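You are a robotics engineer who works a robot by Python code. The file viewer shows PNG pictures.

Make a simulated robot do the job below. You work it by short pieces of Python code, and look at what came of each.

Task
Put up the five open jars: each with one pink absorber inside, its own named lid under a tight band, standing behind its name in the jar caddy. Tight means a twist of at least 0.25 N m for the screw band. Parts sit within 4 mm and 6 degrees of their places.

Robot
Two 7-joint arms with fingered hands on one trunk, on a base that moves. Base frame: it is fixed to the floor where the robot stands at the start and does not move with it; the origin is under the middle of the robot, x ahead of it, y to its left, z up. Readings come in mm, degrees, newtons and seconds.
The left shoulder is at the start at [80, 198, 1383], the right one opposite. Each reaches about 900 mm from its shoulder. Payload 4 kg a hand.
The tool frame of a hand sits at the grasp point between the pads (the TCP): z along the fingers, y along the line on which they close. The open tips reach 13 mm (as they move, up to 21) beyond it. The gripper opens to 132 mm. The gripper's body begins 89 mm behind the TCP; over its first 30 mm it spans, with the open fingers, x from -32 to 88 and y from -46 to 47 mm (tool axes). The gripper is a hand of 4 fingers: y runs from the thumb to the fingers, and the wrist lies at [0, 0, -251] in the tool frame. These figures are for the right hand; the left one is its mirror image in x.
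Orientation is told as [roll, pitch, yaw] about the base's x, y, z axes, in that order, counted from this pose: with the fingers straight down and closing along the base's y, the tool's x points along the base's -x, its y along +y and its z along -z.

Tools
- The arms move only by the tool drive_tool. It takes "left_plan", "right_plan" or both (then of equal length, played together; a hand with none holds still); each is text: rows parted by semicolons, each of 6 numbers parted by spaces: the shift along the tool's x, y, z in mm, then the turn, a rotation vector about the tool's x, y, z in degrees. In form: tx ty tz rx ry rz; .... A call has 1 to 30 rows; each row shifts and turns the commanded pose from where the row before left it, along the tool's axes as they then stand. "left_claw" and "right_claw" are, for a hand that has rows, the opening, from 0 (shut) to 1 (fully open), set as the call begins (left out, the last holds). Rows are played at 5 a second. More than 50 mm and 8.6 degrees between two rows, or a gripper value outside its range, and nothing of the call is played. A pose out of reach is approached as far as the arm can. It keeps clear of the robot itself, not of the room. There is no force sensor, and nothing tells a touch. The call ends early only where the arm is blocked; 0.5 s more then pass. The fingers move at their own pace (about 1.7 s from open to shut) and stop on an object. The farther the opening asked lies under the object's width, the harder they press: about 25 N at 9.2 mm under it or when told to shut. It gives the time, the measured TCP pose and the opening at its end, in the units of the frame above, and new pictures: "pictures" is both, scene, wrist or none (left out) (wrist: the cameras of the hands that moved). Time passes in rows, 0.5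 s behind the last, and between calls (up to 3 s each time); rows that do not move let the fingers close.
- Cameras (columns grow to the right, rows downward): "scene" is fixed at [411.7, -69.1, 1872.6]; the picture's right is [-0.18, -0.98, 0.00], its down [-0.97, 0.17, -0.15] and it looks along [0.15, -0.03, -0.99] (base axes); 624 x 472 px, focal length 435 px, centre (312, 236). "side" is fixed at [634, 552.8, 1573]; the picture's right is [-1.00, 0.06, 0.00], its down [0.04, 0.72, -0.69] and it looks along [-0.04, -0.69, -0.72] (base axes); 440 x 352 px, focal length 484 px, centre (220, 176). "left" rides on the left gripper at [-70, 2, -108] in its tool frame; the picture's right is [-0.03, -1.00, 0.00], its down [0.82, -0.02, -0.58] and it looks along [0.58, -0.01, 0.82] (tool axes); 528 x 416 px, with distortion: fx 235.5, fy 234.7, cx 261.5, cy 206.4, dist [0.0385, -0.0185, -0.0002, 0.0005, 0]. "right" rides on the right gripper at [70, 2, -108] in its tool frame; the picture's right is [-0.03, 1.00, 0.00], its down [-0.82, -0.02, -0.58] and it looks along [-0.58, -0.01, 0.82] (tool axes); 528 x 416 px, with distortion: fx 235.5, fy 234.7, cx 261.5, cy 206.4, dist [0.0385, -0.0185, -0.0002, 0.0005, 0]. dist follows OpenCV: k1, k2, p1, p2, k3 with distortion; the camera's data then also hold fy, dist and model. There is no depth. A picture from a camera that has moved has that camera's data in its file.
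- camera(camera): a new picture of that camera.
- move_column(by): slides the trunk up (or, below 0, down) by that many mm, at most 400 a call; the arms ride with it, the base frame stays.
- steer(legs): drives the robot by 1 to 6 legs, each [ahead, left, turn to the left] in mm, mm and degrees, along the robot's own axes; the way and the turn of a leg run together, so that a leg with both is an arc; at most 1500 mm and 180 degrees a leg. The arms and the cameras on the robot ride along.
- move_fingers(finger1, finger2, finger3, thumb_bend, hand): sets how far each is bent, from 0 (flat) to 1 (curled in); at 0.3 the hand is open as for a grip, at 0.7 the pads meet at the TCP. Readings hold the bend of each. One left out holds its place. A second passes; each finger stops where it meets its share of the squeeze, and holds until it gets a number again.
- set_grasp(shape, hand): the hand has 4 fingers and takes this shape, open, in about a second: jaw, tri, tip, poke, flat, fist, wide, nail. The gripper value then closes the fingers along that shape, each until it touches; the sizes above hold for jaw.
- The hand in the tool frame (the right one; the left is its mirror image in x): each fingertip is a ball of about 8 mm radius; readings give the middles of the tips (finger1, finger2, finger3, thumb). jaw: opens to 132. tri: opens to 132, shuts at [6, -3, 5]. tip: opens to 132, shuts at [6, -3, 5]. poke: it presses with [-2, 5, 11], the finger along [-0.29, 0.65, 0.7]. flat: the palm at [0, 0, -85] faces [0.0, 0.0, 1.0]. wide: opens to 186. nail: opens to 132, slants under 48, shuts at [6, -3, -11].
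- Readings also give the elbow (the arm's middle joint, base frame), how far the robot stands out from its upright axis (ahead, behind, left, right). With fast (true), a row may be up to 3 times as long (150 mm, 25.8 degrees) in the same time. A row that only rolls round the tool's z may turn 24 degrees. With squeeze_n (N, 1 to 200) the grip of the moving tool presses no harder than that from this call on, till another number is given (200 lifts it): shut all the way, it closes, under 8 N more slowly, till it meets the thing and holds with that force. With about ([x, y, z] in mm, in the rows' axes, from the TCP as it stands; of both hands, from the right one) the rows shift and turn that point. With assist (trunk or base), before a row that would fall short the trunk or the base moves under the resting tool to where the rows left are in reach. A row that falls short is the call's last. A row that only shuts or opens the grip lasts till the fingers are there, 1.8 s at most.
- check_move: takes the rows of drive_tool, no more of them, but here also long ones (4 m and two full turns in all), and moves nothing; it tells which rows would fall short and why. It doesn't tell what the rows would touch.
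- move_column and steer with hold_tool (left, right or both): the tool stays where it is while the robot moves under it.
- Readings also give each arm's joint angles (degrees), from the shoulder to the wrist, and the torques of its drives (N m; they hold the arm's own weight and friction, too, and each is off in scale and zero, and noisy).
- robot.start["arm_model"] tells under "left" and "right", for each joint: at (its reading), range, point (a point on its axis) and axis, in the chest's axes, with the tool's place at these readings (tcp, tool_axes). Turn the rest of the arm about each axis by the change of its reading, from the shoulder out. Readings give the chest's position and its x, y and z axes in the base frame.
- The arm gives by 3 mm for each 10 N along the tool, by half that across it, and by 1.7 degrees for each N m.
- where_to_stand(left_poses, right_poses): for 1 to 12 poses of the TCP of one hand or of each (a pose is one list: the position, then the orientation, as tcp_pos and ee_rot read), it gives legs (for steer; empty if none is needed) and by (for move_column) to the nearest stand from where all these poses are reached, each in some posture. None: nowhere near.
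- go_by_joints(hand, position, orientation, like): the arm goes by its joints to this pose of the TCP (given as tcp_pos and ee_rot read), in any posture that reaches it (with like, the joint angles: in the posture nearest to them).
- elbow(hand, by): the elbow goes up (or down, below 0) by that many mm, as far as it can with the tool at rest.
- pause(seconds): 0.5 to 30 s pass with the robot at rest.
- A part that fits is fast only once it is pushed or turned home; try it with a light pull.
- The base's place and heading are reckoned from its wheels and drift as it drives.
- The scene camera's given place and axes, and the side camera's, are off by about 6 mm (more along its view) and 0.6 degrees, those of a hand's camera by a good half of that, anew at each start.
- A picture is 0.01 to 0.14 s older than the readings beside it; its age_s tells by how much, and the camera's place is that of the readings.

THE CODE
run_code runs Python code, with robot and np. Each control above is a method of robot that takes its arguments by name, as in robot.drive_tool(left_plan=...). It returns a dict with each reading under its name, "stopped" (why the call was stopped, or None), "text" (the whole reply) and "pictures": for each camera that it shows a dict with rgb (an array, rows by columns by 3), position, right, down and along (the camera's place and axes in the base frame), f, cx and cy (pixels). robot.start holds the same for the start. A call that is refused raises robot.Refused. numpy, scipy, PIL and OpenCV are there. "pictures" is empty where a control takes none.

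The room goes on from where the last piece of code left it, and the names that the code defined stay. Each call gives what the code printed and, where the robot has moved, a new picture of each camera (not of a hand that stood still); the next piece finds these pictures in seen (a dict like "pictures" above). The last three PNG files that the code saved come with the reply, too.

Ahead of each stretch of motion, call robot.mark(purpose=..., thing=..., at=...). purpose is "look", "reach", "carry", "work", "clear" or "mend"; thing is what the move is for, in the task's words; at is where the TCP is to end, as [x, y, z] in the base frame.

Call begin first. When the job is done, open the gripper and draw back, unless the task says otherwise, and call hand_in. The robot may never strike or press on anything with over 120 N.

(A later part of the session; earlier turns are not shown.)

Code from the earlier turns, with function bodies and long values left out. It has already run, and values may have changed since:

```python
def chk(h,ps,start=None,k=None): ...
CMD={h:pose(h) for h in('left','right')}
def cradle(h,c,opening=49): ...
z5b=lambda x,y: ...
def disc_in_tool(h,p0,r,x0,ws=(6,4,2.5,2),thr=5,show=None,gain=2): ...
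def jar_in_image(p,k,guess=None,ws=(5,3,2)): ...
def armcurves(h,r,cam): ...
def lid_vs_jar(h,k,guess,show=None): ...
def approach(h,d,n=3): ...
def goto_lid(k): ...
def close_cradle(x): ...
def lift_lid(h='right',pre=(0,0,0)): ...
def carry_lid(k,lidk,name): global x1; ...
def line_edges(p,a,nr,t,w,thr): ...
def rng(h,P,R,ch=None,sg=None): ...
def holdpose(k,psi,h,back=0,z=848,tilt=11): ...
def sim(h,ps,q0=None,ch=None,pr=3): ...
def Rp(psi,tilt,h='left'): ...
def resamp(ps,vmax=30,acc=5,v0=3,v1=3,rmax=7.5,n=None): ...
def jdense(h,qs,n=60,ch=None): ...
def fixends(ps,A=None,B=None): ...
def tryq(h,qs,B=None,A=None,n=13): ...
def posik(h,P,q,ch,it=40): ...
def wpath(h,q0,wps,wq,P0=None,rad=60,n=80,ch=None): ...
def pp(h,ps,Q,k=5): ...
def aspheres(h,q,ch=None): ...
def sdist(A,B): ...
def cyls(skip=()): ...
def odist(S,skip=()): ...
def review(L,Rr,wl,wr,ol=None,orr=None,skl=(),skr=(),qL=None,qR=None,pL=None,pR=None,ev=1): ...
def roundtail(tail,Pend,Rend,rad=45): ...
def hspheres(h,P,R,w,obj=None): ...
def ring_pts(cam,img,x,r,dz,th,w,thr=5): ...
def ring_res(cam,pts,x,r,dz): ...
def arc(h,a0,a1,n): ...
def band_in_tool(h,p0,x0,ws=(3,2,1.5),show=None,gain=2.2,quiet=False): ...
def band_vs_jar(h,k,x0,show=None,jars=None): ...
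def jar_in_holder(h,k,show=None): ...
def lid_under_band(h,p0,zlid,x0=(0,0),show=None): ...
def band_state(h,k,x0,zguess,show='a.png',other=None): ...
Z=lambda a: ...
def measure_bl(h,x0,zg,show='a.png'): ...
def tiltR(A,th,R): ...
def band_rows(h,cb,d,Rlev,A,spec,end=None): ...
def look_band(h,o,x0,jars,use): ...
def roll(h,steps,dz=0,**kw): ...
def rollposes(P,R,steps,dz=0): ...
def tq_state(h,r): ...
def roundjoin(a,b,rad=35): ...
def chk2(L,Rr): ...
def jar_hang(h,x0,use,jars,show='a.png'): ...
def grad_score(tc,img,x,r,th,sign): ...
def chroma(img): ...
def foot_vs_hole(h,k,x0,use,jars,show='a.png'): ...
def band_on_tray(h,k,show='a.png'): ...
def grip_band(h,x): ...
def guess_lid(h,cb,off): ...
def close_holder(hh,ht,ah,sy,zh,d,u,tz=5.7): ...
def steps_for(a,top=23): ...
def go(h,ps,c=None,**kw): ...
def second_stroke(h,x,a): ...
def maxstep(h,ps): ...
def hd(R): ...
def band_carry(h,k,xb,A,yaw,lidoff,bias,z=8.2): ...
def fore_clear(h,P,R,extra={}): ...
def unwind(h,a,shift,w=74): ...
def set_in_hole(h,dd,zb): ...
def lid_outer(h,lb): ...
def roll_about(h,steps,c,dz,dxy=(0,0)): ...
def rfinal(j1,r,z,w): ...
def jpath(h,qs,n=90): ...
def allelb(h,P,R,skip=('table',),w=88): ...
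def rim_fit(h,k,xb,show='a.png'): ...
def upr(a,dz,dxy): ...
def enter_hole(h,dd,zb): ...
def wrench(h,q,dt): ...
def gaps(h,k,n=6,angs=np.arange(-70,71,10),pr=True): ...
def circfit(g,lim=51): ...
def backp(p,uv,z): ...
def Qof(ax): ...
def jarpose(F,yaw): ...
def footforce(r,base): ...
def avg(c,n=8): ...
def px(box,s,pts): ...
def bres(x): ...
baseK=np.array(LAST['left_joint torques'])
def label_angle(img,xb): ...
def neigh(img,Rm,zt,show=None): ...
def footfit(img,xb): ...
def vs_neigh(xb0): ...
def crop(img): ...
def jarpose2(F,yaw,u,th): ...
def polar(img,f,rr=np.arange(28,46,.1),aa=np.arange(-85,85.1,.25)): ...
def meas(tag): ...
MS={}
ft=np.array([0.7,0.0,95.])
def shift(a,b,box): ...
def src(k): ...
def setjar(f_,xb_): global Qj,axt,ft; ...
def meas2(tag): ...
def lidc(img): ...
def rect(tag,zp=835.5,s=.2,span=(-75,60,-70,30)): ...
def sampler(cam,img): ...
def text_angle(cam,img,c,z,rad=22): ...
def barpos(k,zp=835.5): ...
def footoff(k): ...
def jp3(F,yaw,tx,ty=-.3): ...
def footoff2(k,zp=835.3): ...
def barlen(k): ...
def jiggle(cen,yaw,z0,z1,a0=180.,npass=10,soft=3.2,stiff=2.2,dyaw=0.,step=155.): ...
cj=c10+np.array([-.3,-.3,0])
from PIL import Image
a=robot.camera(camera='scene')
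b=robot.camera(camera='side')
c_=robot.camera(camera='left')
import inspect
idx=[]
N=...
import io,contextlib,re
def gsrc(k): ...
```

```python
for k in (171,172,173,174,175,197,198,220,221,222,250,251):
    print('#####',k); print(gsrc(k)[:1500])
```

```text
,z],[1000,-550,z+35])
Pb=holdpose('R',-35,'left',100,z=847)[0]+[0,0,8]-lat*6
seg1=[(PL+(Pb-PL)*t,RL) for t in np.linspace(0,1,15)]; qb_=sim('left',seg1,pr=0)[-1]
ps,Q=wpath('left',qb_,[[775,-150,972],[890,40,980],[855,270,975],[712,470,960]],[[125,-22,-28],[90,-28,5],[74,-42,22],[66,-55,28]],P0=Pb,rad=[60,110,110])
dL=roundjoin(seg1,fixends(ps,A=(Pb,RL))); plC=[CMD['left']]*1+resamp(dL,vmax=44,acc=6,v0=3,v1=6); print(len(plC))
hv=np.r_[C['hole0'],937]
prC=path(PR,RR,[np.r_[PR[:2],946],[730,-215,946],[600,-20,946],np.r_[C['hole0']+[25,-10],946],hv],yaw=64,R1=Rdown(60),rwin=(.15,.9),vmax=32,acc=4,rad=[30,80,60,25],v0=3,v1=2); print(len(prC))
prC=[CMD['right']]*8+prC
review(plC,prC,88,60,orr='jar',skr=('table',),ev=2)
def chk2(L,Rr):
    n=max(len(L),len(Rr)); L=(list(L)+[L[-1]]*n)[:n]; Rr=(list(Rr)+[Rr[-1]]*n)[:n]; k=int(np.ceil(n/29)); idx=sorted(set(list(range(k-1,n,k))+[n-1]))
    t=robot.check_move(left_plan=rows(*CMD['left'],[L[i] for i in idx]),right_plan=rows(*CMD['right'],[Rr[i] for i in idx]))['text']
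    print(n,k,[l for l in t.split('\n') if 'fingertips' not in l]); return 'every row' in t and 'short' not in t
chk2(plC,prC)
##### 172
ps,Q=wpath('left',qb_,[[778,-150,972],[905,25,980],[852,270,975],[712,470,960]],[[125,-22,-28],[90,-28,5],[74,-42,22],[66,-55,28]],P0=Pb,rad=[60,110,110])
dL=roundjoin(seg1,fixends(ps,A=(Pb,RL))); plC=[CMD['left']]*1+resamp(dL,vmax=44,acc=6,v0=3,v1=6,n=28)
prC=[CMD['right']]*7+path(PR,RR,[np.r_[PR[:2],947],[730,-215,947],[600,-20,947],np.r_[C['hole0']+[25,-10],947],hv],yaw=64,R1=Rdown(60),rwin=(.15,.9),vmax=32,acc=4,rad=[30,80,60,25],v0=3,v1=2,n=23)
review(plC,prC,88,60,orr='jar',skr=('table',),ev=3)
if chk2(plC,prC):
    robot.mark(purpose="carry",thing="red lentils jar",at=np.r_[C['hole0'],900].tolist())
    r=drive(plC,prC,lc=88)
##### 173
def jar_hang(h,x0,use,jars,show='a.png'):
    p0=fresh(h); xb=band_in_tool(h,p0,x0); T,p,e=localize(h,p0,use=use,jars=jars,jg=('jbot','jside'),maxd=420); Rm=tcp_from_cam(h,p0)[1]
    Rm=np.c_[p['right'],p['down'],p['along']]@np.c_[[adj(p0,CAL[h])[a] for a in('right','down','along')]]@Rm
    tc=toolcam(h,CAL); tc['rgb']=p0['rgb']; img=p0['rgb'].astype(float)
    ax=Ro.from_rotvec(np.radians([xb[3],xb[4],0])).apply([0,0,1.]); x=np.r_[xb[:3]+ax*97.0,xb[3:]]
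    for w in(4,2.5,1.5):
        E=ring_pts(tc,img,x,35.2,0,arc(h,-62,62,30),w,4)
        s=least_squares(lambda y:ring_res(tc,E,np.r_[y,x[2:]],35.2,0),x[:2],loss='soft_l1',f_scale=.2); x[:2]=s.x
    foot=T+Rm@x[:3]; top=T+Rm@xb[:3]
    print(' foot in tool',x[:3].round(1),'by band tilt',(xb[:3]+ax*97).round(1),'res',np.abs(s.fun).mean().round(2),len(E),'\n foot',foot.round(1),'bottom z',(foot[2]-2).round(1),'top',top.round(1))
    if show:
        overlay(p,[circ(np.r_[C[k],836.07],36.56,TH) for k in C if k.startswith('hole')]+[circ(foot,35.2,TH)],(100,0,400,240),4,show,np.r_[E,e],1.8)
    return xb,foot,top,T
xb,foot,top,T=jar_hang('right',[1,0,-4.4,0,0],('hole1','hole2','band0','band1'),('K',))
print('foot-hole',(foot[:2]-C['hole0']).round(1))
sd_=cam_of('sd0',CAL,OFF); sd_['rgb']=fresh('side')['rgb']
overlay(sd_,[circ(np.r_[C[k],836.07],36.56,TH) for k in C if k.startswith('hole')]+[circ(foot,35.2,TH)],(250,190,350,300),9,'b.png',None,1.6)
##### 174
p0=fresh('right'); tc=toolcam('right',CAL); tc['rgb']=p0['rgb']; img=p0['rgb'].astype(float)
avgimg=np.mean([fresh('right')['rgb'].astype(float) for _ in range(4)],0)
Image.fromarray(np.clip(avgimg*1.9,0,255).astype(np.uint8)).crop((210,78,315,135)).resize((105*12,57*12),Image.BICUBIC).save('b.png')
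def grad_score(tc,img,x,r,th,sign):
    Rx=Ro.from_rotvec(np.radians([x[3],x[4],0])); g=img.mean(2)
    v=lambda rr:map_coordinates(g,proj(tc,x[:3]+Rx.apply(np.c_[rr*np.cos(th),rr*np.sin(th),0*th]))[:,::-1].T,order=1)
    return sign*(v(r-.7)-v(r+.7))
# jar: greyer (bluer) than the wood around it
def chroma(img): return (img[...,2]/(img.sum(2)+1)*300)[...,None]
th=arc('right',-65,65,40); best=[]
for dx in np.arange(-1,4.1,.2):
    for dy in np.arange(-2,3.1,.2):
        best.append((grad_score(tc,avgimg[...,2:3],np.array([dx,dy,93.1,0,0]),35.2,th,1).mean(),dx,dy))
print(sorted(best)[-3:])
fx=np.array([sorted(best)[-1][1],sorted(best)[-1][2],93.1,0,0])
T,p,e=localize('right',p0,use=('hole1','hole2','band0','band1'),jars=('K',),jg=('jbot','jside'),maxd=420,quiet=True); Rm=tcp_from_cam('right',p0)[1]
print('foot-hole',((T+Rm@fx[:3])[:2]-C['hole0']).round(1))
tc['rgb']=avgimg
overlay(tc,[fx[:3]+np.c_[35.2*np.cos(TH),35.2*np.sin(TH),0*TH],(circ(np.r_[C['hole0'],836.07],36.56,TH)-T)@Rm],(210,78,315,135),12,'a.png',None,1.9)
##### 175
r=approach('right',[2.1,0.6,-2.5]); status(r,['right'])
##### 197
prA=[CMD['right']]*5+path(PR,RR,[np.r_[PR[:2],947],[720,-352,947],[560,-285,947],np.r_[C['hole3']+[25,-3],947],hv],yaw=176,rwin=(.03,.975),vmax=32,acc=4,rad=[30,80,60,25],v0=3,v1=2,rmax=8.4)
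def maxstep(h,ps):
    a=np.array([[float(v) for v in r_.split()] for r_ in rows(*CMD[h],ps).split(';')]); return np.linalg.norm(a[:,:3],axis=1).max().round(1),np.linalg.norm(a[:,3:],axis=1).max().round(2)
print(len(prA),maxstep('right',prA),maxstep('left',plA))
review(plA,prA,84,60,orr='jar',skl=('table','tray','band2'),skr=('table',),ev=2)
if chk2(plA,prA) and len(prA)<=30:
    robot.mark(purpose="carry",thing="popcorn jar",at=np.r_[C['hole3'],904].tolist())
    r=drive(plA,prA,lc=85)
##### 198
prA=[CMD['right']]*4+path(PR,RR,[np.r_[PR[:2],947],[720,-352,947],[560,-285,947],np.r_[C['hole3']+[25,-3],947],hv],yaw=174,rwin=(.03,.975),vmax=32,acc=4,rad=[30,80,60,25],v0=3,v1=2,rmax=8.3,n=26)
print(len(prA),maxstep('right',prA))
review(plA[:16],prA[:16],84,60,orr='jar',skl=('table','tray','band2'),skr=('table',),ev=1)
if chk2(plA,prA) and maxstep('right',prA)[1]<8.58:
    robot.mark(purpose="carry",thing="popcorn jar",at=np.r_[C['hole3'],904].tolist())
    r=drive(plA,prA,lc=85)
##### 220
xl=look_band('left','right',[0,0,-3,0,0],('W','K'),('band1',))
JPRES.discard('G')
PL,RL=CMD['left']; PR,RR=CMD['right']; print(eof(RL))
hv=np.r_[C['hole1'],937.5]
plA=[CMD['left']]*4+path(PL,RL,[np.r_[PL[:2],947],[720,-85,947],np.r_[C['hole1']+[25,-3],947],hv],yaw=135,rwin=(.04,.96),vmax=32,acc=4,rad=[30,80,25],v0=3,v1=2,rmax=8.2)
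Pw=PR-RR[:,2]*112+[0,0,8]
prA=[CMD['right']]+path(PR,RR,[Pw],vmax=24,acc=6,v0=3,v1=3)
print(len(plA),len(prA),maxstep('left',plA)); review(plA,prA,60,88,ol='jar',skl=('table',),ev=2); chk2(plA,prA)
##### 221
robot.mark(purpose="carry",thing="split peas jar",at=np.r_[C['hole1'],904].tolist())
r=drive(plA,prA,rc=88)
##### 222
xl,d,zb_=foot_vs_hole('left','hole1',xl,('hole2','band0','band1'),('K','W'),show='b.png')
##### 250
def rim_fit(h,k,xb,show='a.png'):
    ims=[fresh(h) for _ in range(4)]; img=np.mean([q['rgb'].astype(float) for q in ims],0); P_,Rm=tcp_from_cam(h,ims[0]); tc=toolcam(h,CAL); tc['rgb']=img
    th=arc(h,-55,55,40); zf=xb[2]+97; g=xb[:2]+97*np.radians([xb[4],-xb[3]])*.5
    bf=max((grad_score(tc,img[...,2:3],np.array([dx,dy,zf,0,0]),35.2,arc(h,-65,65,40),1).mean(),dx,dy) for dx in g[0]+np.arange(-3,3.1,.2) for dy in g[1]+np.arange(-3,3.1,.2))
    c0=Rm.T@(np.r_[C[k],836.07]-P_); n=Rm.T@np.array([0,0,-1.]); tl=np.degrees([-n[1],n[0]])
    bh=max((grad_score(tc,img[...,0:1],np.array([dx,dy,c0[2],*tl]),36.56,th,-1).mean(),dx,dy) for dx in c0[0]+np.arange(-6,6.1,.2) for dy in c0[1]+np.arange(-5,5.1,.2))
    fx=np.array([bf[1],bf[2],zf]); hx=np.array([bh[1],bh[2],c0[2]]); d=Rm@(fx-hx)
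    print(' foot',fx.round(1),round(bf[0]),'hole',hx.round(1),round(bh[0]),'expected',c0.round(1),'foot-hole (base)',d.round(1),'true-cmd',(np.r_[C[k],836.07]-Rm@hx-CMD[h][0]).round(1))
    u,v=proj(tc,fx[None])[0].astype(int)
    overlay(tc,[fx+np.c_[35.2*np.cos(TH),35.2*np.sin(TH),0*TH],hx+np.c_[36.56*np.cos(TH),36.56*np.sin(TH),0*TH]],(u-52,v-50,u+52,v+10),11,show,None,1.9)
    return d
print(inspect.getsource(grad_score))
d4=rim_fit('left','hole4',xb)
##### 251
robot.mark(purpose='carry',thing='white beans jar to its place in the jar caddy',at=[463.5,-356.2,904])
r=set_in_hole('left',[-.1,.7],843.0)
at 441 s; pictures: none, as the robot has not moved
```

```python
for k in (272,273,304,305,325,331,403,406,407,408):
    print('#####',k); print(gsrc(k)[:1700])
```

```text
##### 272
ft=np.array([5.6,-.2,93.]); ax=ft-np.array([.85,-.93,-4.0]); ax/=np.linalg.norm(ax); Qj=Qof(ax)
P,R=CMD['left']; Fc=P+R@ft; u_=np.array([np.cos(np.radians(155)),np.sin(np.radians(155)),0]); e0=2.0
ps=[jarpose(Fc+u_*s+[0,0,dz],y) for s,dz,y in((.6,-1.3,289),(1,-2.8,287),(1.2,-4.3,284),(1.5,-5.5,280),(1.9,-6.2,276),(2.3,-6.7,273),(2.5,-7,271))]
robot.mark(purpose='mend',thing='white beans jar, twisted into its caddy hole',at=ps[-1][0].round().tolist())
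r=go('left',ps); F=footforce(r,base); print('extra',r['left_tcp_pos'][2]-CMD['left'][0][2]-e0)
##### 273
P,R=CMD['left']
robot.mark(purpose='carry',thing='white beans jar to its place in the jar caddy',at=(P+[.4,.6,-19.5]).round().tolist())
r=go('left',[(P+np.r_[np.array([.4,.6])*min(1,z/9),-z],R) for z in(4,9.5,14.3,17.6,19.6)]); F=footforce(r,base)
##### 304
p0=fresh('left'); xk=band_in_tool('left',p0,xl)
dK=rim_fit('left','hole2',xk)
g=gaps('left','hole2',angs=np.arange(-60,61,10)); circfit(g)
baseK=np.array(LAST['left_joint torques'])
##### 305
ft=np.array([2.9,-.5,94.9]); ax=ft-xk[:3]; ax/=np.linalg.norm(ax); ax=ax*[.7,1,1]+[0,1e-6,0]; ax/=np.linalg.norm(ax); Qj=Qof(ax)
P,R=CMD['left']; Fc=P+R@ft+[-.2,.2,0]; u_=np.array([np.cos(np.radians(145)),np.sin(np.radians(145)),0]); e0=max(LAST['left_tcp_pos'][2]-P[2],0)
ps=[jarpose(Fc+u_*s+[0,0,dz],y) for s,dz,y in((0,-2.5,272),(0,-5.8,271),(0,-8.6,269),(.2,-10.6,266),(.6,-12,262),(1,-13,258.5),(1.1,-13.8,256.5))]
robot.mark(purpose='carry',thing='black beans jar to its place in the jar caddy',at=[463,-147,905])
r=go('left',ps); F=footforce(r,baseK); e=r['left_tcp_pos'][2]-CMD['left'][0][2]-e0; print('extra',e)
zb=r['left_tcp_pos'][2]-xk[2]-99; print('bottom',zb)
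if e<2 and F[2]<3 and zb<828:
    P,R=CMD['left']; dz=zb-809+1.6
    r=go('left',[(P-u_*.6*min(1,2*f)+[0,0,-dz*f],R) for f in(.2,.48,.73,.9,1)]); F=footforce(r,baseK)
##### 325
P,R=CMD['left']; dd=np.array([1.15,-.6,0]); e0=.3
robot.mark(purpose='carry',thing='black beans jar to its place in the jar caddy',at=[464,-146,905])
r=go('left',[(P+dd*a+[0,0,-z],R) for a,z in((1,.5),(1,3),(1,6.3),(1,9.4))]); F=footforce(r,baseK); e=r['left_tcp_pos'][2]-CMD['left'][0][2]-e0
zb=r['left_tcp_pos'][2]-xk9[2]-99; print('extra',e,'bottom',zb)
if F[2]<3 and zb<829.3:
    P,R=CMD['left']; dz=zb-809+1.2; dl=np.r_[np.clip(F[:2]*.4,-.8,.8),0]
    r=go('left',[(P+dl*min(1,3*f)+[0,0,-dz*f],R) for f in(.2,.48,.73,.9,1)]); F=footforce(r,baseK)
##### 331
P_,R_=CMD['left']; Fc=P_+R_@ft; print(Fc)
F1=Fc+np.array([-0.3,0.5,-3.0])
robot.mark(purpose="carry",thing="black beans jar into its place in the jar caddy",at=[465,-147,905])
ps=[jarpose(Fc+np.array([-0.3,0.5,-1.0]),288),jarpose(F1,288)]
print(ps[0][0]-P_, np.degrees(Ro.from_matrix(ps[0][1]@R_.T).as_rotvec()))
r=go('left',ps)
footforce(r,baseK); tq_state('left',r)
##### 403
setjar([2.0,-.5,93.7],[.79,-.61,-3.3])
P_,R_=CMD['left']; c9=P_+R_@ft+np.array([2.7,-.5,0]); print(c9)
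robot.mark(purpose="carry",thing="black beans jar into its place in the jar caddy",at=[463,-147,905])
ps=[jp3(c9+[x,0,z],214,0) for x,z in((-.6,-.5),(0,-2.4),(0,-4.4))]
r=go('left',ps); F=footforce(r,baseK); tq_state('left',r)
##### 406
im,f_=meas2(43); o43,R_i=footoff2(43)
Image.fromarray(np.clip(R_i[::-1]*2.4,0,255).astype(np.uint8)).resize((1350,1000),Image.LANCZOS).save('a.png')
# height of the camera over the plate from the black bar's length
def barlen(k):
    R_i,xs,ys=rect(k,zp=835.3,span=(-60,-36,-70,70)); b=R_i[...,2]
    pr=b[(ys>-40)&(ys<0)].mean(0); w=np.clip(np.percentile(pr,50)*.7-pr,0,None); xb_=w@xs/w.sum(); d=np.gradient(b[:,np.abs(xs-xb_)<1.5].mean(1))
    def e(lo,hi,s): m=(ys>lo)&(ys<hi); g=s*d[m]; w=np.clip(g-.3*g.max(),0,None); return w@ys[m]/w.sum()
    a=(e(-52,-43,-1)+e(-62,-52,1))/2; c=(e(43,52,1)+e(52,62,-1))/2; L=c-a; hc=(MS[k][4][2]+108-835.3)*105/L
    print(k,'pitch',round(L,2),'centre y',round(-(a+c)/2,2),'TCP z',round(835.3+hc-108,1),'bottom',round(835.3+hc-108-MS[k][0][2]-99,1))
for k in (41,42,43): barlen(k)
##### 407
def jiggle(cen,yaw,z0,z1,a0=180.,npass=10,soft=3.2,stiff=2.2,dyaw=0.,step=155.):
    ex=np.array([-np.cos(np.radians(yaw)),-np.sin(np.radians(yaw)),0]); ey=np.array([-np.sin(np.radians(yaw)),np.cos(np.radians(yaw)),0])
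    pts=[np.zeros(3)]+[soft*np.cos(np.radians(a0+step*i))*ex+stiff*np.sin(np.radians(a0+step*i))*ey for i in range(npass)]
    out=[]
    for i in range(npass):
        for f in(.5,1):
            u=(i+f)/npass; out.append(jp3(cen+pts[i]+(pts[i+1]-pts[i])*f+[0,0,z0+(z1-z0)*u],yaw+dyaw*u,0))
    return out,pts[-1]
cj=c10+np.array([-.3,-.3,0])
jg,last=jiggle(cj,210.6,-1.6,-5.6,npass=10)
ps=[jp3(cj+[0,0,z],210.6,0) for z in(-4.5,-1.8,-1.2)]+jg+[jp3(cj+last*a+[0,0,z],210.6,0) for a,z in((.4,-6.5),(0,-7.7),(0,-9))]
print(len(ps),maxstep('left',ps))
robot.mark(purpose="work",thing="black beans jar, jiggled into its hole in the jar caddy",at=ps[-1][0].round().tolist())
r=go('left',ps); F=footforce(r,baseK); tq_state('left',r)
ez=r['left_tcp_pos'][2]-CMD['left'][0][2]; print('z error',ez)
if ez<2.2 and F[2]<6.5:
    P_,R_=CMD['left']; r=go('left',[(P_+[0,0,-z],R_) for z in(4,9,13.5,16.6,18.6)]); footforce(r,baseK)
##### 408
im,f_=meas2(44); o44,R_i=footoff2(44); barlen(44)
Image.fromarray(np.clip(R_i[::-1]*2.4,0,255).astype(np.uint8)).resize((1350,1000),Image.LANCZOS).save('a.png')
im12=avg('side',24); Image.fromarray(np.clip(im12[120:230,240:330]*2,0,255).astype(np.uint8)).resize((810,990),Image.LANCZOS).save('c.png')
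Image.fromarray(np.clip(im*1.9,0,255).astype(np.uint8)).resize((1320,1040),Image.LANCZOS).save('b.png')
at 441 s; pictures: none, as the robot has not moved
```

```python
for k in (176,177,199,200,201,223):
    print('#####',k); print(gsrc(k)[:1300])
```

```text
##### 176
##### 177
P,R=CMD['right']; dd=np.array([1.2,-.2,0])
r=drive(None,[(P+dd*a+[0,0,-z],R) for a,z in((.8,.7),(1,2.5),(1,6),(1,10))])
if r['right_tcp_pos'][2]-CMD['right'][0][2]<1.2:
    P,R=CMD['right']; r=drive(None,[(P+[0.2,0,-z],R) for z in(5,11,16,19.5,22)])
##### 199
xr,d,zb_=foot_vs_hole('right','hole3',xb,('hole1','hole4'),(),show='b.png')
xl=band_on_tray('left','band2')
##### 200
pl=toolshift('left',[-.2,0,.8],2); pl+=pl[-1:]*2
pr=worldshift('right',[1.2,-1.9,-3.4],3); pr+=pr[-1:]
r=drive(pl,pr,lc=50,squeeze_n=16)
##### 201
xr,d,zb_=foot_vs_hole('right','hole3',xr,('hole1','hole4'),(),show='b.png')
xl=band_in_tool('left',fresh('left'),[0,0,-2,0,0])
##### 223
at 441 s; pictures: none, as the robot has not moved
```

```python
for k in (337,339,353,380,382,389,394,395,396,397):
    print('#####',k); print(gsrc(k)[:1500])
```

```text
##### 337
##### 339
robot.mark(purpose="mend",thing="black beans jar, caught in its hole: unload and turn it",at=[465,-146,929.5])
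seq=[(1.2,1.0,1.7,278.5),(0.5,3.0,0.8,279),(0,4.8,0,279.5),(0,5.6,0,281),(0,5.6,0,284),(0,5.6,0,286.5),(0,5.4,0,287.5)]
ps=[jarpose2(Fk+a*uk+[0,0,z],y,uk,t) for a,z,t,y in seq]
r=go('left',ps)
footforce(r,baseK); tq_state('left',r)
##### 353
robot.mark(purpose="work",thing="black beans jar, eased into its hole in the jar caddy",at=[464,-139,928])
ul=np.array([0,1.,0])
seq=[(-.8,-.2,2.5,284.6,.3),(-.6,.3,4.6,284,.9),(-.5,1.2,5.4,283.6,1.5),(-.5,2.2,5.2,283.4,1.8),(-.5,3.2,4.9,283.3,1.8),(-.5,4.0,4.5,283.3,1.8)]
ps=[jarpose2(F3+[x,y,z],yw,ul,t) for x,y,z,yw,t in seq]
r=go('left',ps)
footforce(r,baseK); tq_state('left',r)
##### 380
robot.mark(purpose="work",thing="black beans jar, twisted into its hole in the jar caddy",at=[461,-146,925])
ub=np.array([-.95,.3,0])
seq=[(.5,-8,229.3),(1.2,-6.2,229),(1.9,-5.8,228),(2.4,-6,226.8),(2.8,-6.3,225.6),(3.0,-6.6,224.4),(3.0,-7,223.3)]
ps=[jarpose2(c2+a*ub+[0,0,z],yw,ux,.25*a) for a,z,yw in seq]
r=go('left',ps)
footforce(r,baseK); tq_state('left',r)
##### 382
robot.mark(purpose="mend",thing="black beans jar, eased off the front edge of its hole",at=[460,-146,930])
seq=[(-2.4,.7,-6,224.8,.5),(-1.8,.5,-4.2,226,.2),(-1.4,.4,-2.9,226.3,0),(-2.2,.3,-2.6,226.3,.1),(-3.0,.3,-2.8,226.3,.3)]
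ps=[jarpose2(c2+[x,y,z],yw,ux,t) for x,y,z,yw,t in seq]
r=go('left',ps)
footforce(r,baseK); tq_state('left',r)
##### 389
setjar([1.7,.1,94.3],[1.12,-1.02,-2.67])
P_,R_=CMD['left']; c4=P_+R_@ft+np.array([-1.25,-1.2,0]); print(c4,c3)
robot.mark(purpose="carry",thing="black beans jar into its place in the jar caddy",at=[463,-147,905])
ps=[jarpose2(c4+[0,0,z],243.5,uy,.35) for z in(-1.5,-4.5,-7.3)]
r=go('left',ps)
footforce(r,baseK); tq_state('left',r)
##### 394
im,f_=meas2(38); o38,R_i=footoff(38)
Image.fromarray(np.clip(R_i[::-1]*2.4,0,255).astype(np.uint8)).resize((1350,1000),Image.LANCZOS).save('a.png')
im9=avg('side',24); print(lidc(im9)); Image.fromarray(np.clip(im9[120:230,240:330]*2,0,255).astype(np.uint8)).resize((810,990),Image.LANCZOS).save('c.png')
##### 395
import time; print(time.strftime('%H:%M UTC %d %b',time.gmtime()))
c7=c6+np.array([-.9,.6,0])
seq=[(0,-4,0),(.3,0,.3),(.8,2.2,1.5),(1,2.4,3.3),(1,1.8,5.2),(1,.6,6.6),(1,-1,7),(1,-2.6,7),(1,-4,7)]
##### 396
robot.mark(purpose="work",thing="black beans jar, front edge first into its hole in the jar caddy",at=ps[-1][0].round().tolist())
r=go('left',ps)
F=footforce(r,baseK); tq_state('left',r)
##### 397
im,f_=meas2(39); o39,R_i=footoff(39)
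Image.fromarray(np.clip(R_i[::-1]*2.4,0,255).astype(np.uint8)).resize((1350,1000),Image.LANCZOS).save('a.png')
im10=avg('side',24); Image.fromarray(np.clip(im10[120:230,240:330]*2,0,255).astype(np.uint8)).resize((810,990),Image.LANCZOS).save('c.png')
xb_,f_,_,_,Pn,Rn_=MS[39]; print('bottom centre z',(Pn+Rn_@(f_+[0,0,2]))[2])
at 441 s; pictures: none, as the robot has not moved
```

```python
for k in (398,399,400,401,402,404,405,409):
    print('#####',k); print(gsrc(k)[:1200])
for k in sorted(MS):
    xb_,f_,_,img,Pn,Rn_=MS[k]
    ax=(f_-xb_[:3]); ax=Rn_@ax/np.linalg.norm(ax)
    yaw=np.degrees(np.arctan2(-Rn_[1,0],-Rn_[0,0]))%360
    print(k,'yaw',round(yaw,1),'TCP',Pn.round(1),'band',xb_[:3].round(2),'foot',f_.round(1),'axis',np.degrees(ax[:2]).round(1),'bottom',round(Pn[2]-xb_[2]-99,1),'footxy',(Pn+Rn_@f_)[:2].round(1))
```

```text
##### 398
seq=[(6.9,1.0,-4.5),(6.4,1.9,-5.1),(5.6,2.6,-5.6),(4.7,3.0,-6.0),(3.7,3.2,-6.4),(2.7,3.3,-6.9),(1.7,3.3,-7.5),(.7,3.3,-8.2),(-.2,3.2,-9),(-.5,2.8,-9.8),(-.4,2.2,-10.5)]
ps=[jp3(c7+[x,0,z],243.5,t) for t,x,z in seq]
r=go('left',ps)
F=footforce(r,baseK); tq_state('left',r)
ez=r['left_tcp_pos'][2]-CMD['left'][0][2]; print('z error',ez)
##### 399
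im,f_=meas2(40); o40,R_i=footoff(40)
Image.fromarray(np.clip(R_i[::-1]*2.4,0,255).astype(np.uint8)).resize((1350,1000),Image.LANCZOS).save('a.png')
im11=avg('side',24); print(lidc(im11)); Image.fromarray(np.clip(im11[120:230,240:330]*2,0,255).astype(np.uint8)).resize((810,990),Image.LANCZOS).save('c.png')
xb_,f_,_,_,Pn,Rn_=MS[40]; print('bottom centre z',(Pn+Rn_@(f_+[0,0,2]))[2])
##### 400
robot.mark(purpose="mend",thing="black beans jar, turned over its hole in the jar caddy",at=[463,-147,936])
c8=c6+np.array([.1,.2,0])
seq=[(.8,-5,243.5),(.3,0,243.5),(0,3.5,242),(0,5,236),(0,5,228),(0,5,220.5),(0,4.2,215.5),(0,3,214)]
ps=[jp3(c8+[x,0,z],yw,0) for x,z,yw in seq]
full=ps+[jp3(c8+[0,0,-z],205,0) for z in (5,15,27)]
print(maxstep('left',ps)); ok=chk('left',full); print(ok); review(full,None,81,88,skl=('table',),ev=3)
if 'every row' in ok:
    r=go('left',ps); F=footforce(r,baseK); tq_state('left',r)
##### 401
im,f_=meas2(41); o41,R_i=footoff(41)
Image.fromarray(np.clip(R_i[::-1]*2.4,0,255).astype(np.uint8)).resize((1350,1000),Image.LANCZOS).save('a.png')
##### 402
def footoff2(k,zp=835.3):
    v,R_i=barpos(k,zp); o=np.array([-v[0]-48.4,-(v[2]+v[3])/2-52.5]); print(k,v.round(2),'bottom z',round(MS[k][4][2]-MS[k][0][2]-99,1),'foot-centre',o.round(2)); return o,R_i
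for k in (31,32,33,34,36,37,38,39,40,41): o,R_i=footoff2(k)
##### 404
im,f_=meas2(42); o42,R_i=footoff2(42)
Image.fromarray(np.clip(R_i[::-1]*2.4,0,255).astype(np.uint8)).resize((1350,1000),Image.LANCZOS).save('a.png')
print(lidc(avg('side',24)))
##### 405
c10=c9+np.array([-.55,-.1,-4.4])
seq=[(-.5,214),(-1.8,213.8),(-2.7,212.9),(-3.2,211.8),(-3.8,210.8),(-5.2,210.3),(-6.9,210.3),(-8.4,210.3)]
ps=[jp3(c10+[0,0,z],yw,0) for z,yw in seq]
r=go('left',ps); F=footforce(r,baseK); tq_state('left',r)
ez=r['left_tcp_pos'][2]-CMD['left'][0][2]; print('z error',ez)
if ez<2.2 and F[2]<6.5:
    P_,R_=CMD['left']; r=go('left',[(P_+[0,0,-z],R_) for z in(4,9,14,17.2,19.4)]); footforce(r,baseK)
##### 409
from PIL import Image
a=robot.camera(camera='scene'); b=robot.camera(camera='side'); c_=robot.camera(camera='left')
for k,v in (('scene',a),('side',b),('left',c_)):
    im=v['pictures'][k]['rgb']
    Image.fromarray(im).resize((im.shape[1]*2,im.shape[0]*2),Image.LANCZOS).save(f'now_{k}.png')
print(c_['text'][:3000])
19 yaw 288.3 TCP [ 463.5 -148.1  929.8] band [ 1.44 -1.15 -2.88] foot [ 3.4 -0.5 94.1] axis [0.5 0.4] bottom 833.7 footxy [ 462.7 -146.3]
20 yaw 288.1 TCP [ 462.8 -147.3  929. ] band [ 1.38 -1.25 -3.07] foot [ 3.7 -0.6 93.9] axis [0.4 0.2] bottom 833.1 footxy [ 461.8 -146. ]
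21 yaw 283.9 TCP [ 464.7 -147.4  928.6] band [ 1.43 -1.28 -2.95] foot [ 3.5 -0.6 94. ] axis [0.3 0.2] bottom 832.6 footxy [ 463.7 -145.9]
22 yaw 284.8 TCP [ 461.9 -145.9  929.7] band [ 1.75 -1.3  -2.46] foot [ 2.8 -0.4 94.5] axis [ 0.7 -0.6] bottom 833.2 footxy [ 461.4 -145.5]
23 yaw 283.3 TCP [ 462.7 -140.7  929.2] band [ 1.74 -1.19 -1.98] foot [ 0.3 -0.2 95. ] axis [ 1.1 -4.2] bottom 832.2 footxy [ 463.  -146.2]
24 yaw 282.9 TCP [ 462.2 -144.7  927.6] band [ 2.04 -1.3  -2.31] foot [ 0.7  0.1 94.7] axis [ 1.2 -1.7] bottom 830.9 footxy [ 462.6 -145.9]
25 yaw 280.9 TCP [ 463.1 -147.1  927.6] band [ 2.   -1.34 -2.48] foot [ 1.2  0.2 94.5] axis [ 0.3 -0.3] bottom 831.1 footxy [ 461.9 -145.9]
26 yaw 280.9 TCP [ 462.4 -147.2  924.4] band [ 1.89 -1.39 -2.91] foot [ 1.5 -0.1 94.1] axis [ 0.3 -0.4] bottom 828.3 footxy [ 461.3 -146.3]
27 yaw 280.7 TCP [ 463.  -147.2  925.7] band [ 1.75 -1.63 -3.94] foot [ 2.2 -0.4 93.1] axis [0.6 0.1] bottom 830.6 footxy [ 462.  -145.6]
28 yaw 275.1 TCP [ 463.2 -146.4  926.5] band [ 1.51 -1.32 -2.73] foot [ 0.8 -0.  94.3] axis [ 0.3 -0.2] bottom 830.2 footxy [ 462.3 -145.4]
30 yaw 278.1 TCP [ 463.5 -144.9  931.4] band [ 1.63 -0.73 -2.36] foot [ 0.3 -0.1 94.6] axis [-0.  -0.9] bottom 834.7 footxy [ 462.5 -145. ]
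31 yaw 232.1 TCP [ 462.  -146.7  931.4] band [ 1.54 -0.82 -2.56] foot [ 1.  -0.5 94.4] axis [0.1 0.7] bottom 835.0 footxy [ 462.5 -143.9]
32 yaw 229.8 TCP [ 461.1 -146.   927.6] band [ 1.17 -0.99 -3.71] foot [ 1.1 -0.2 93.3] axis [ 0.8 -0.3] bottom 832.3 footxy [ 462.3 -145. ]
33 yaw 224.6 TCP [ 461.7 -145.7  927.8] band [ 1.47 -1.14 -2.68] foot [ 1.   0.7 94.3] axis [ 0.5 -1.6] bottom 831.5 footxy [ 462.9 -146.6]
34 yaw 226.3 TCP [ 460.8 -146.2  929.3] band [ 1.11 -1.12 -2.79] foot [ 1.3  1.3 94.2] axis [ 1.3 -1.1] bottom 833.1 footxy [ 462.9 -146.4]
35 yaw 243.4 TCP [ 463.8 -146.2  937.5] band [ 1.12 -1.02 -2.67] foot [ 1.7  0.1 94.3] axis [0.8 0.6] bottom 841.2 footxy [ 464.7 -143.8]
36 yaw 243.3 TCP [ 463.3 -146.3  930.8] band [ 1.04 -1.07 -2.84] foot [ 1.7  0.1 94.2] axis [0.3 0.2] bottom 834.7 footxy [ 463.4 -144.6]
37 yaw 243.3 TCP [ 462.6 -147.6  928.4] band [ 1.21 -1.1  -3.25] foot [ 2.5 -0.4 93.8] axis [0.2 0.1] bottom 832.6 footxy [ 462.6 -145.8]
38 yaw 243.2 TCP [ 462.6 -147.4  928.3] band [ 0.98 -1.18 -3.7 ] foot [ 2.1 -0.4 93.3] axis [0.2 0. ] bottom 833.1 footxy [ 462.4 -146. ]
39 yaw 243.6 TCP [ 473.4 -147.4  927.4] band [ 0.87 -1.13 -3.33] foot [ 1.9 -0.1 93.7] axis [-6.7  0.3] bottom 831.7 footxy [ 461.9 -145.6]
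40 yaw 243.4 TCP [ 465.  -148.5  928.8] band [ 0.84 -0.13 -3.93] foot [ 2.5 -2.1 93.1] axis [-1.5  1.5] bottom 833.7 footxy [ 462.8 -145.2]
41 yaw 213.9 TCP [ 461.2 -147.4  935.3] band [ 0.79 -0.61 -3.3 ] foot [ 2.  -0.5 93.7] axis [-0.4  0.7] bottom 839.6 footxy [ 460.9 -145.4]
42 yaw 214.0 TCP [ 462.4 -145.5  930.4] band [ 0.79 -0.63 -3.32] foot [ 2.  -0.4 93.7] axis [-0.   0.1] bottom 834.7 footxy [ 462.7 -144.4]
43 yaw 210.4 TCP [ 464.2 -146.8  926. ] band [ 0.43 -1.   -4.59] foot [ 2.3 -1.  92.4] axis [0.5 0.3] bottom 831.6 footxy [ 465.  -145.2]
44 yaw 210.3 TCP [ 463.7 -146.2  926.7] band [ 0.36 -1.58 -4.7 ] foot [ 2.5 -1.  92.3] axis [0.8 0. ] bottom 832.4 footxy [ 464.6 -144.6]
at 441 s; pictures: none, as the robot has not moved
```

```python
YW=201.5
uL=np.array([-np.sin(np.radians(YW)),np.cos(np.radians(YW)),0]); print(uL,cj)
P_,R_=CMD['left']; print('cmd foot rel',P_+R_@ft-cj)
def jt(s,z,yaw,th,cen=None,u=None):
    cen=cj if cen is None else cen; u=uL if u is None else u
    return jarpose2(cen+s*u+[0,0,z],yaw,u,th)
seq1=[(0,-6,210.6,0),(0,-1.5,210.6,0),(0,2.5,209.5,.3),(-.5,4.2,206,1.6),(-1.4,4.0,203,3.8),(-2.2,2.6,201.5,5.9),(-2.5,.6,201.5,6.9),(-2.5,-1.5,201.5,7),(-2.5,-2.8,201.5,7)]
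ps=[jt(*a) for a in seq1]
seq2=[(-1,-2.8,YW,7),(2,-2.8,YW,6.7),(4.5,-2.8,YW,6.2),(5.3,-3,YW,5.8)]
seq3=[(5.5,-4,YW,4.8),(5.6,-5.2,YW,3.4),(5.8,-6.4,YW,2),(5.9,-7.6,YW,.6),(5.9,-9,YW,-.7),(5.5,-10.5,YW,-1.4),(4,-12,YW,-1.2),(1,-18,YW,-.3),(0,-27,YW,0)]
full=ps+[jt(*a) for a in seq2+seq3]
print(maxstep('left',full)); print(chk('left',full)); review(full,None,81,88,skl=('table',),ev=1)
```

```text
[ 0.36650123 -0.93041757  0.        ] [ 464.54047458 -145.51580308  835.32481291]
cmd foot rel [ 0.  0. -9.]
(np.float64(9.0), np.float64(3.73))
left 22 1 every row is in reach
every row is in reach
left fingertips at the last pose, as now bent (base frame): [[461.0, -187.0, 899.0], [494.0, -173.0, 899.0], [467.0, -105.0, 898.0], [432.0, -120.0, 898.0]]
0 L [464, -146, 924] [-43, -54, 82, 86, 65, -153, 48] ('cG', 13) | R [862, -315, 1005] [16, -19, 85, 17, 103, -62, 13] ('pump', 73) | LR 121
1 L [464, -146, 929] [-43, -55, 84, 86, 66, -153, 49] ('cG', 16) | R [862, -315, 1005] [16, -19, 85, 17, 103, -62, 13] ('pump', 73) | LR 119
2 L [464, -147, 933] [-43, -55, 85, 85, 66, -155, 49] ('cG', 19) | R [862, -315, 1005] [16, -19, 85, 17, 103, -62, 13] ('pump', 73) | LR 118
3 L [465, -148, 934] [-44, -54, 87, 82, 68, -157, 48] ('cY', 18) | R [862, -315, 1005] [16, -19, 85, 17, 103, -62, 13] ('pump', 73) | LR 118
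4 L [466, -151, 934] [-45, -53, 90, 77, 69, -160, 48] ('cY', 14) | R [862, -315, 1005] [16, -19, 85, 17, 103, -62, 13] ('pump', 73) | LR 115
5 L [467, -153, 932] [-46, -52, 92, 72, 70, -161, 49] ('cY', 10) | R [862, -315, 1005] [16, -19, 85, 17, 103, -62, 13] ('pump', 73) | LR 111
6 L [467, -155, 930] [-46, -51, 93, 70, 70, -162, 49] ('cY', 7) | R [862, -315, 1005] [16, -19, 85, 17, 103, -62, 13] ('pump', 73) | LR 109
7 L [467, -155, 928] [-46, -51, 92, 70, 70, -162, 49] ('cY', 6) | R [862, -315, 1005] [16, -19, 85, 17, 103, -62, 13] ('pump', 73) | LR 109
8 L [467, -155, 927] [-46, -51, 92, 70, 70, -161, 49] ('cY', 5) | R [862, -315, 1005] [16, -19, 85, 17, 103, -62, 13] ('pump', 73) | LR 110
9 L [468, -156, 927] [-47, -50, 92, 69, 70, -161, 49] ('cY', 4) | R [862, -315, 1005] [16, -19, 85, 17, 103, -62, 13] ('pump', 73) | LR 108
10 L [469, -159, 927] [-47, -50, 91, 69, 70, -161, 49] ('cY', 3) | R [862, -315, 1005] [16, -19, 85, 17, 103, -62, 13] ('pump', 73) | LR 107
11 L [469, -160, 927] [-47, -49, 91, 70, 69, -161, 49] ('cY', 2) | R [862, -315, 1005] [16, -19, 85, 17, 103, -62, 13] ('pump', 73) | LR 106
12 L [469, -160, 927] [-46, -50, 90, 71, 69, -160, 48] ('cY', 2) | R [862, -315, 1005] [16, -19, 85, 17, 103, -62, 13] ('pump', 73) | LR 107
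13 L [469, -159, 926] [-46, -50, 88, 74, 69, -160, 47] ('cY', 3) | R [862, -315, 1005] [16, -19, 85, 17, 103, -62, 13] ('pump', 73) | LR 110
14 L [468, -157, 925] [-45, -50, 86, 77, 68, -158, 46] ('cY', 4) | R [862, -315, 1005] [16, -19, 85, 17, 103, -62, 13] ('pump', 73) | LR 115
15 L [467, -155, 924] [-45, -51, 84, 81, 68, -157, 44] ('cY', 5) | R [862, -315, 1005] [16, -19, 85, 17, 103, -62, 13] ('pump', 73) | LR 119
16 L [467, -153, 923] [-44, -51, 81, 84, 67, -155, 42] ('cY', 7) | R [862, -315, 1005] [16, -19, 85, 17, 103, -62, 13] ('pump', 73) | LR 124
17 L [466, -151, 921] [-43, -51, 79, 88, 66, -154, 40] ('cY', 8) | R [862, -315, 1005] [16, -19, 85, 17, 103, -62, 13] ('pump', 73) | LR 128
18 L [465, -149, 920] [-43, -51, 77, 90, 66, -153, 39] ('cY', 8) | R [862, -315, 1005] [16, -19, 85, 17, 103, -62, 13] ('pump', 73) | LR 131
19 L [465, -148, 918] [-43, -51, 77, 90, 66, -153, 39] ('cY', 9) | R [862, -315, 1005] [16, -19, 85, 17, 103, -62, 13] ('pump', 73) | LR 132
20 L [464, -147, 912] [-43, -51, 76, 89, 65, -153, 39] ('cG', 8) | R [862, -315, 1005] [16, -19, 85, 17, 103, -62, 13] ('pump', 73) | LR 134
21 L [464, -146, 903] [-43, -49, 74, 89, 64, -152, 38] ('cG', 3) | R [862, -315, 1005] [16, -19, 85, 17, 103, -62, 13] ('pump', 73) | LR 137
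at 441 s; pictures: scene, side
```

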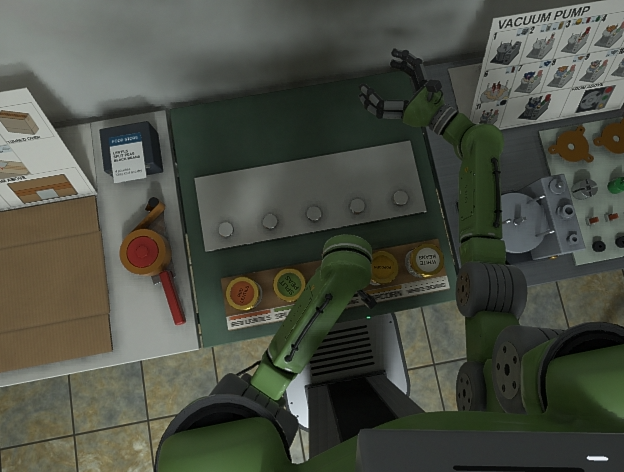

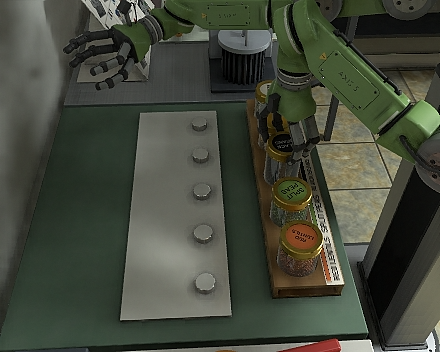

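```python
robot.mark(purpose="mend",thing="black beans jar, tipped so its low side enters the hole in the jar caddy",at=ps[-1][0].round().tolist())
r=go('left',ps); F=footforce(r,baseK); tq_state('left',r)
print('z error',r['left_tcp_pos'][2]-CMD['left'][0][2], np.array(r['left_tcp_pos'])-CMD['left'][0])
```

```text
t 443.4 stopped None chest [194.6, -158.1, 1318.9]
  left [467.7, -155.4, 927.8] [-6.5, -0.8, -158.2] err [0.4, -0.6, 1.0] [-0.56, -0.12, 0.22] w 57.7 
    q [-46.5, -49.4, 87.2, 73.8, 71.3, -162.9, 50.7] tq [-0.34, 4.58, 9.69, 6.7, 0.16, -0.31, -0.23] 
    tips [[-18.2, 36.0, 3.9], [18.4, 34.7, 4.2], [18.7, -38.2, 4.7], [-20.1, -37.0, 4.3]]
force on foot [ 1.5 -1.3 -0.2] res [-1.1  2.4  1.1 -3.2  0.6 -0.8  0.3]
  j7 50.7 tq7 -0.23 lag 0.2 z 927.8 w 57.7 tips x [-18.2, 18.4, 18.7, -20.1] | holder [-0.1, 7.18, 10.91, 8.4, 0.72, 0.21, 0.04] (38, 8)
z error 1.0405653899040317 [ 0.36893346 -0.5764378   1.04056539]
at 443 s; pictures: scene, left, side
```

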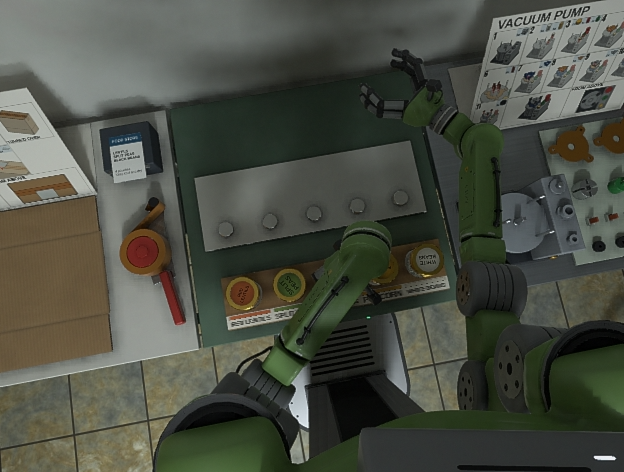

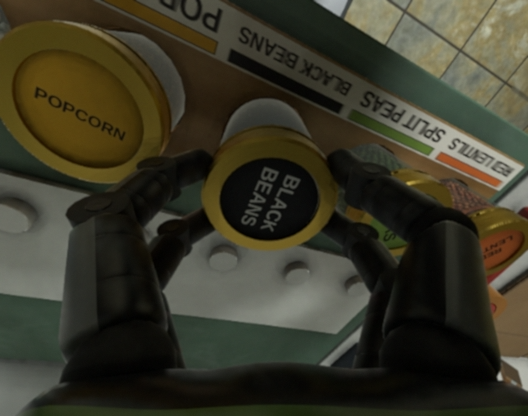

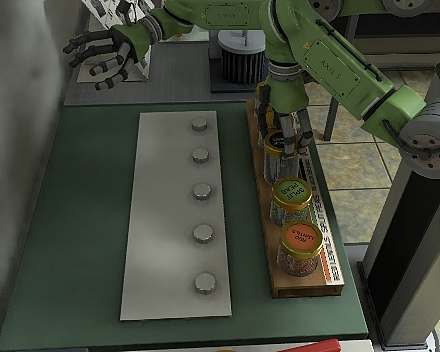

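```python
im,f_=meas2(45); o45,R_i=footoff2(45); barlen(45)
xb_,f_,_,_,Pn,Rn_=MS[45]; print('band',xb_.round(2),'bottom centre z',(Pn+Rn_@(f_+[0,0,2]))[2])
Image.fromarray(np.clip(R_i[::-1]*2.4,0,255).astype(np.uint8)).resize((1350,1000),Image.LANCZOS).save('a.png')
im13=avg('side',24); Image.fromarray(np.clip(im13[120:230,240:330]*2,0,255).astype(np.uint8)).resize((810,990),Image.LANCZOS).save('c.png')
```

```text
left band [ 0.54 -1.52 -4.12 -0.6  -1.01] res 0.134 [26, 26, 12]
label 109.0 foot [ 1.7 -0.7 92.9] TCP [ 468.  -154.1  926.2] cmd [ 467.3 -154.8  926.8] axis down [-2.41  5.5 ] foot base [ 464.1 -143.6  833.9]
code388:8: RuntimeWarning: invalid value encountered in scalar divide
  pe=g[(ys>-50)&(ys<-30)].mean(0)[:,0]; m4=(xs>42)&(xs<56); ge=-np.gradient(pe)[m4]; we=np.clip(ge-.5*ge.max(),0,None); xe=we@xs[m4]/we.sum()
45 [-47.74    nan -49.21 -58.08] bottom z 831.3 foot-centre [-0.66  1.14]
45 pitch 105.29 centre y 1.0 TCP z 925.6 bottom 830.7
band [ 0.54 -1.52 -4.12 -0.6  -1.01] bottom centre z 831.9324454703999
at 443 s; pictures: a.png, c.png
```

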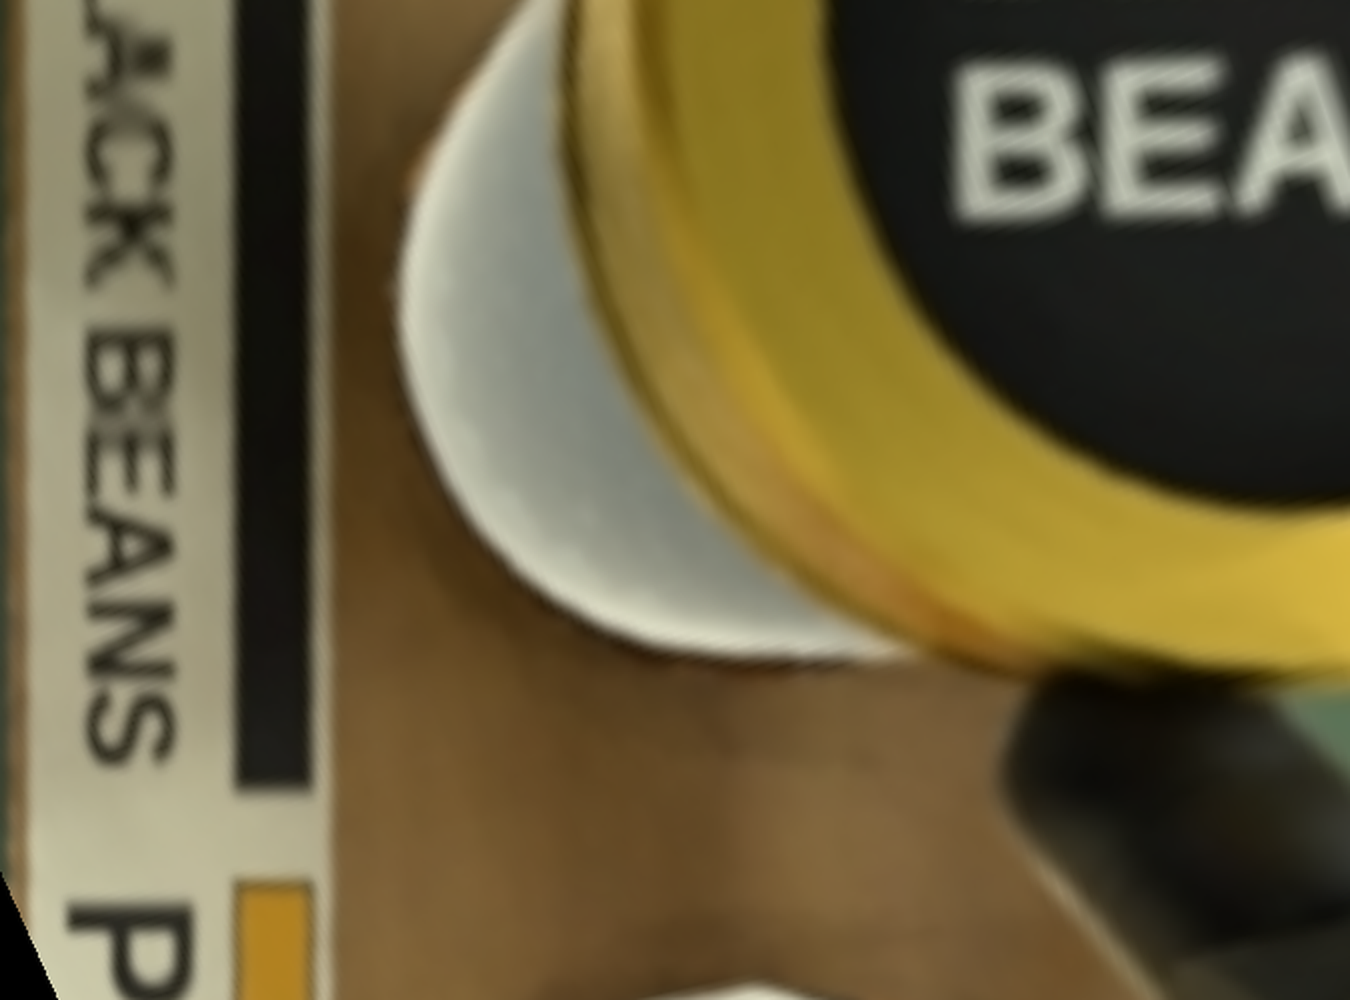

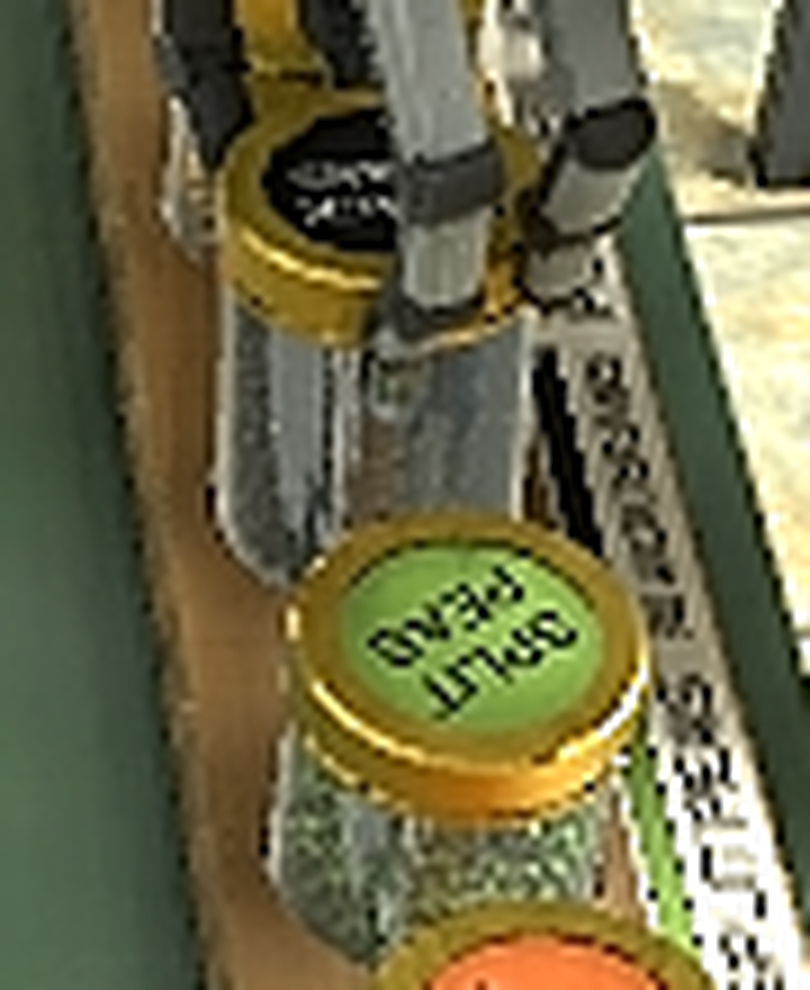

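```python
seq2=[(-1,-2.6,YW,7),(2,-2.4,YW,6.8),(4.5,-2.4,YW,6.3),(5.3,-2.6,YW,5.9)]
ps=[jt(*a) for a in seq2]
robot.mark(purpose="work",thing="black beans jar, leaned on the wall of its hole in the jar caddy",at=ps[-1][0].round().tolist())
r=go('left',ps); F=footforce(r,baseK); tq_state('left',r)
print('z error',r['left_tcp_pos'][2]-CMD['left'][0][2], np.array(r['left_tcp_pos'])-CMD['left'][0])
```

```text
t 444.5 stopped None chest [193.6, -158.3, 1317.8]
  left [467.9, -157.5, 927.0] [-6.8, -0.9, -158.2] err [-1.6, 2.9, -0.2] [0.71, 0.48, 0.21] w 58.5 
    q [-46.8, -48.6, 87.8, 72.0, 71.3, -162.8, 51.1] tq [-0.79, 7.11, 11.98, 8.63, 0.47, 0.61, -0.29] 
    tips [[-18.2, 36.0, 3.9], [18.4, 34.7, 4.2], [18.7, -38.2, 4.7], [-20.1, -37.0, 4.3]]
force on foot [-2.5  4.3  0.5] res [-1.3  1.2  1.1 -2.3  0.2 -0.4 -0.4]
  j7 51.1 tq7 -0.29 lag 0.2 z 927.0 w 58.5 tips x [-18.2, 18.4, 18.7, -20.1] | holder [-0.15, 7.09, 10.96, 8.49, 0.72, 0.22, 0.05] (38, 8)
z error -0.17594802592930137 [-1.62592918  2.89554563 -0.17594803]
at 444 s; pictures: scene, side
```

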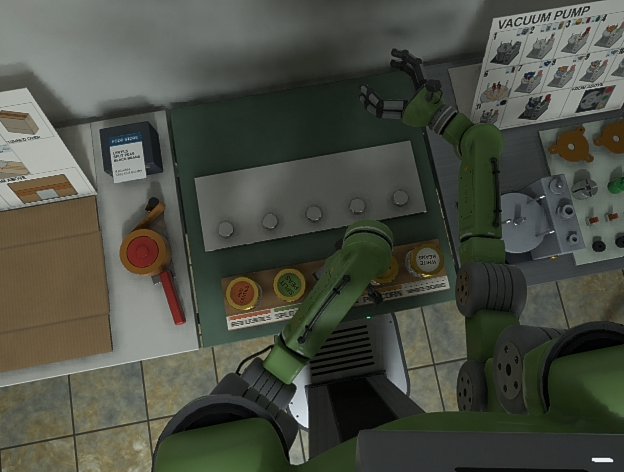

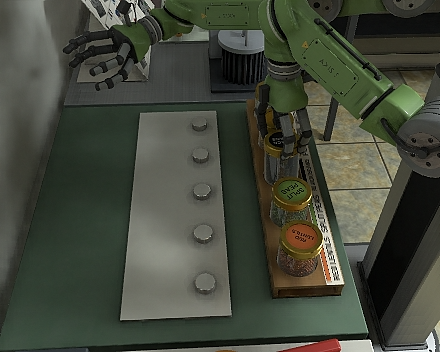

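```python
im,f_=meas2(46); o46,R_i=footoff2(46); barlen(46)
xb_,f_,_,_,Pn,Rn_=MS[46]; print('band',xb_.round(2),'bottom centre z',(Pn+Rn_@(f_+[0,0,2]))[2])
Image.fromarray(np.clip(R_i[::-1]*2.4,0,255).astype(np.uint8)).resize((1350,1000),Image.LANCZOS).save('a.png')
im14=avg('side',24); Image.fromarray(np.clip(im14[120:230,240:330]*2,0,255).astype(np.uint8)).resize((810,990),Image.LANCZOS).save('c.png')
```

```text
left band [ 0.48 -1.66 -3.98  0.22 -1.01] res 0.142 [26, 26, 12]
label 109.0 foot [ 1.6 -2.1 93. ] TCP [ 467.8 -157.2  927.1] cmd [ 469.5 -160.4  927.2] axis down [-2.87  6.49] foot base [ 463.  -144.9  834.9]
46 [-47.16    nan -48.53 -57.42] bottom z 832.0 foot-centre [-1.24  0.48]
46 pitch 106.04 centre y -0.04 TCP z 925.1 bottom 830.1
band [ 0.48 -1.66 -3.98  0.22 -1.01] bottom centre z 832.948858877129
at 444 s; pictures: a.png, c.png
```

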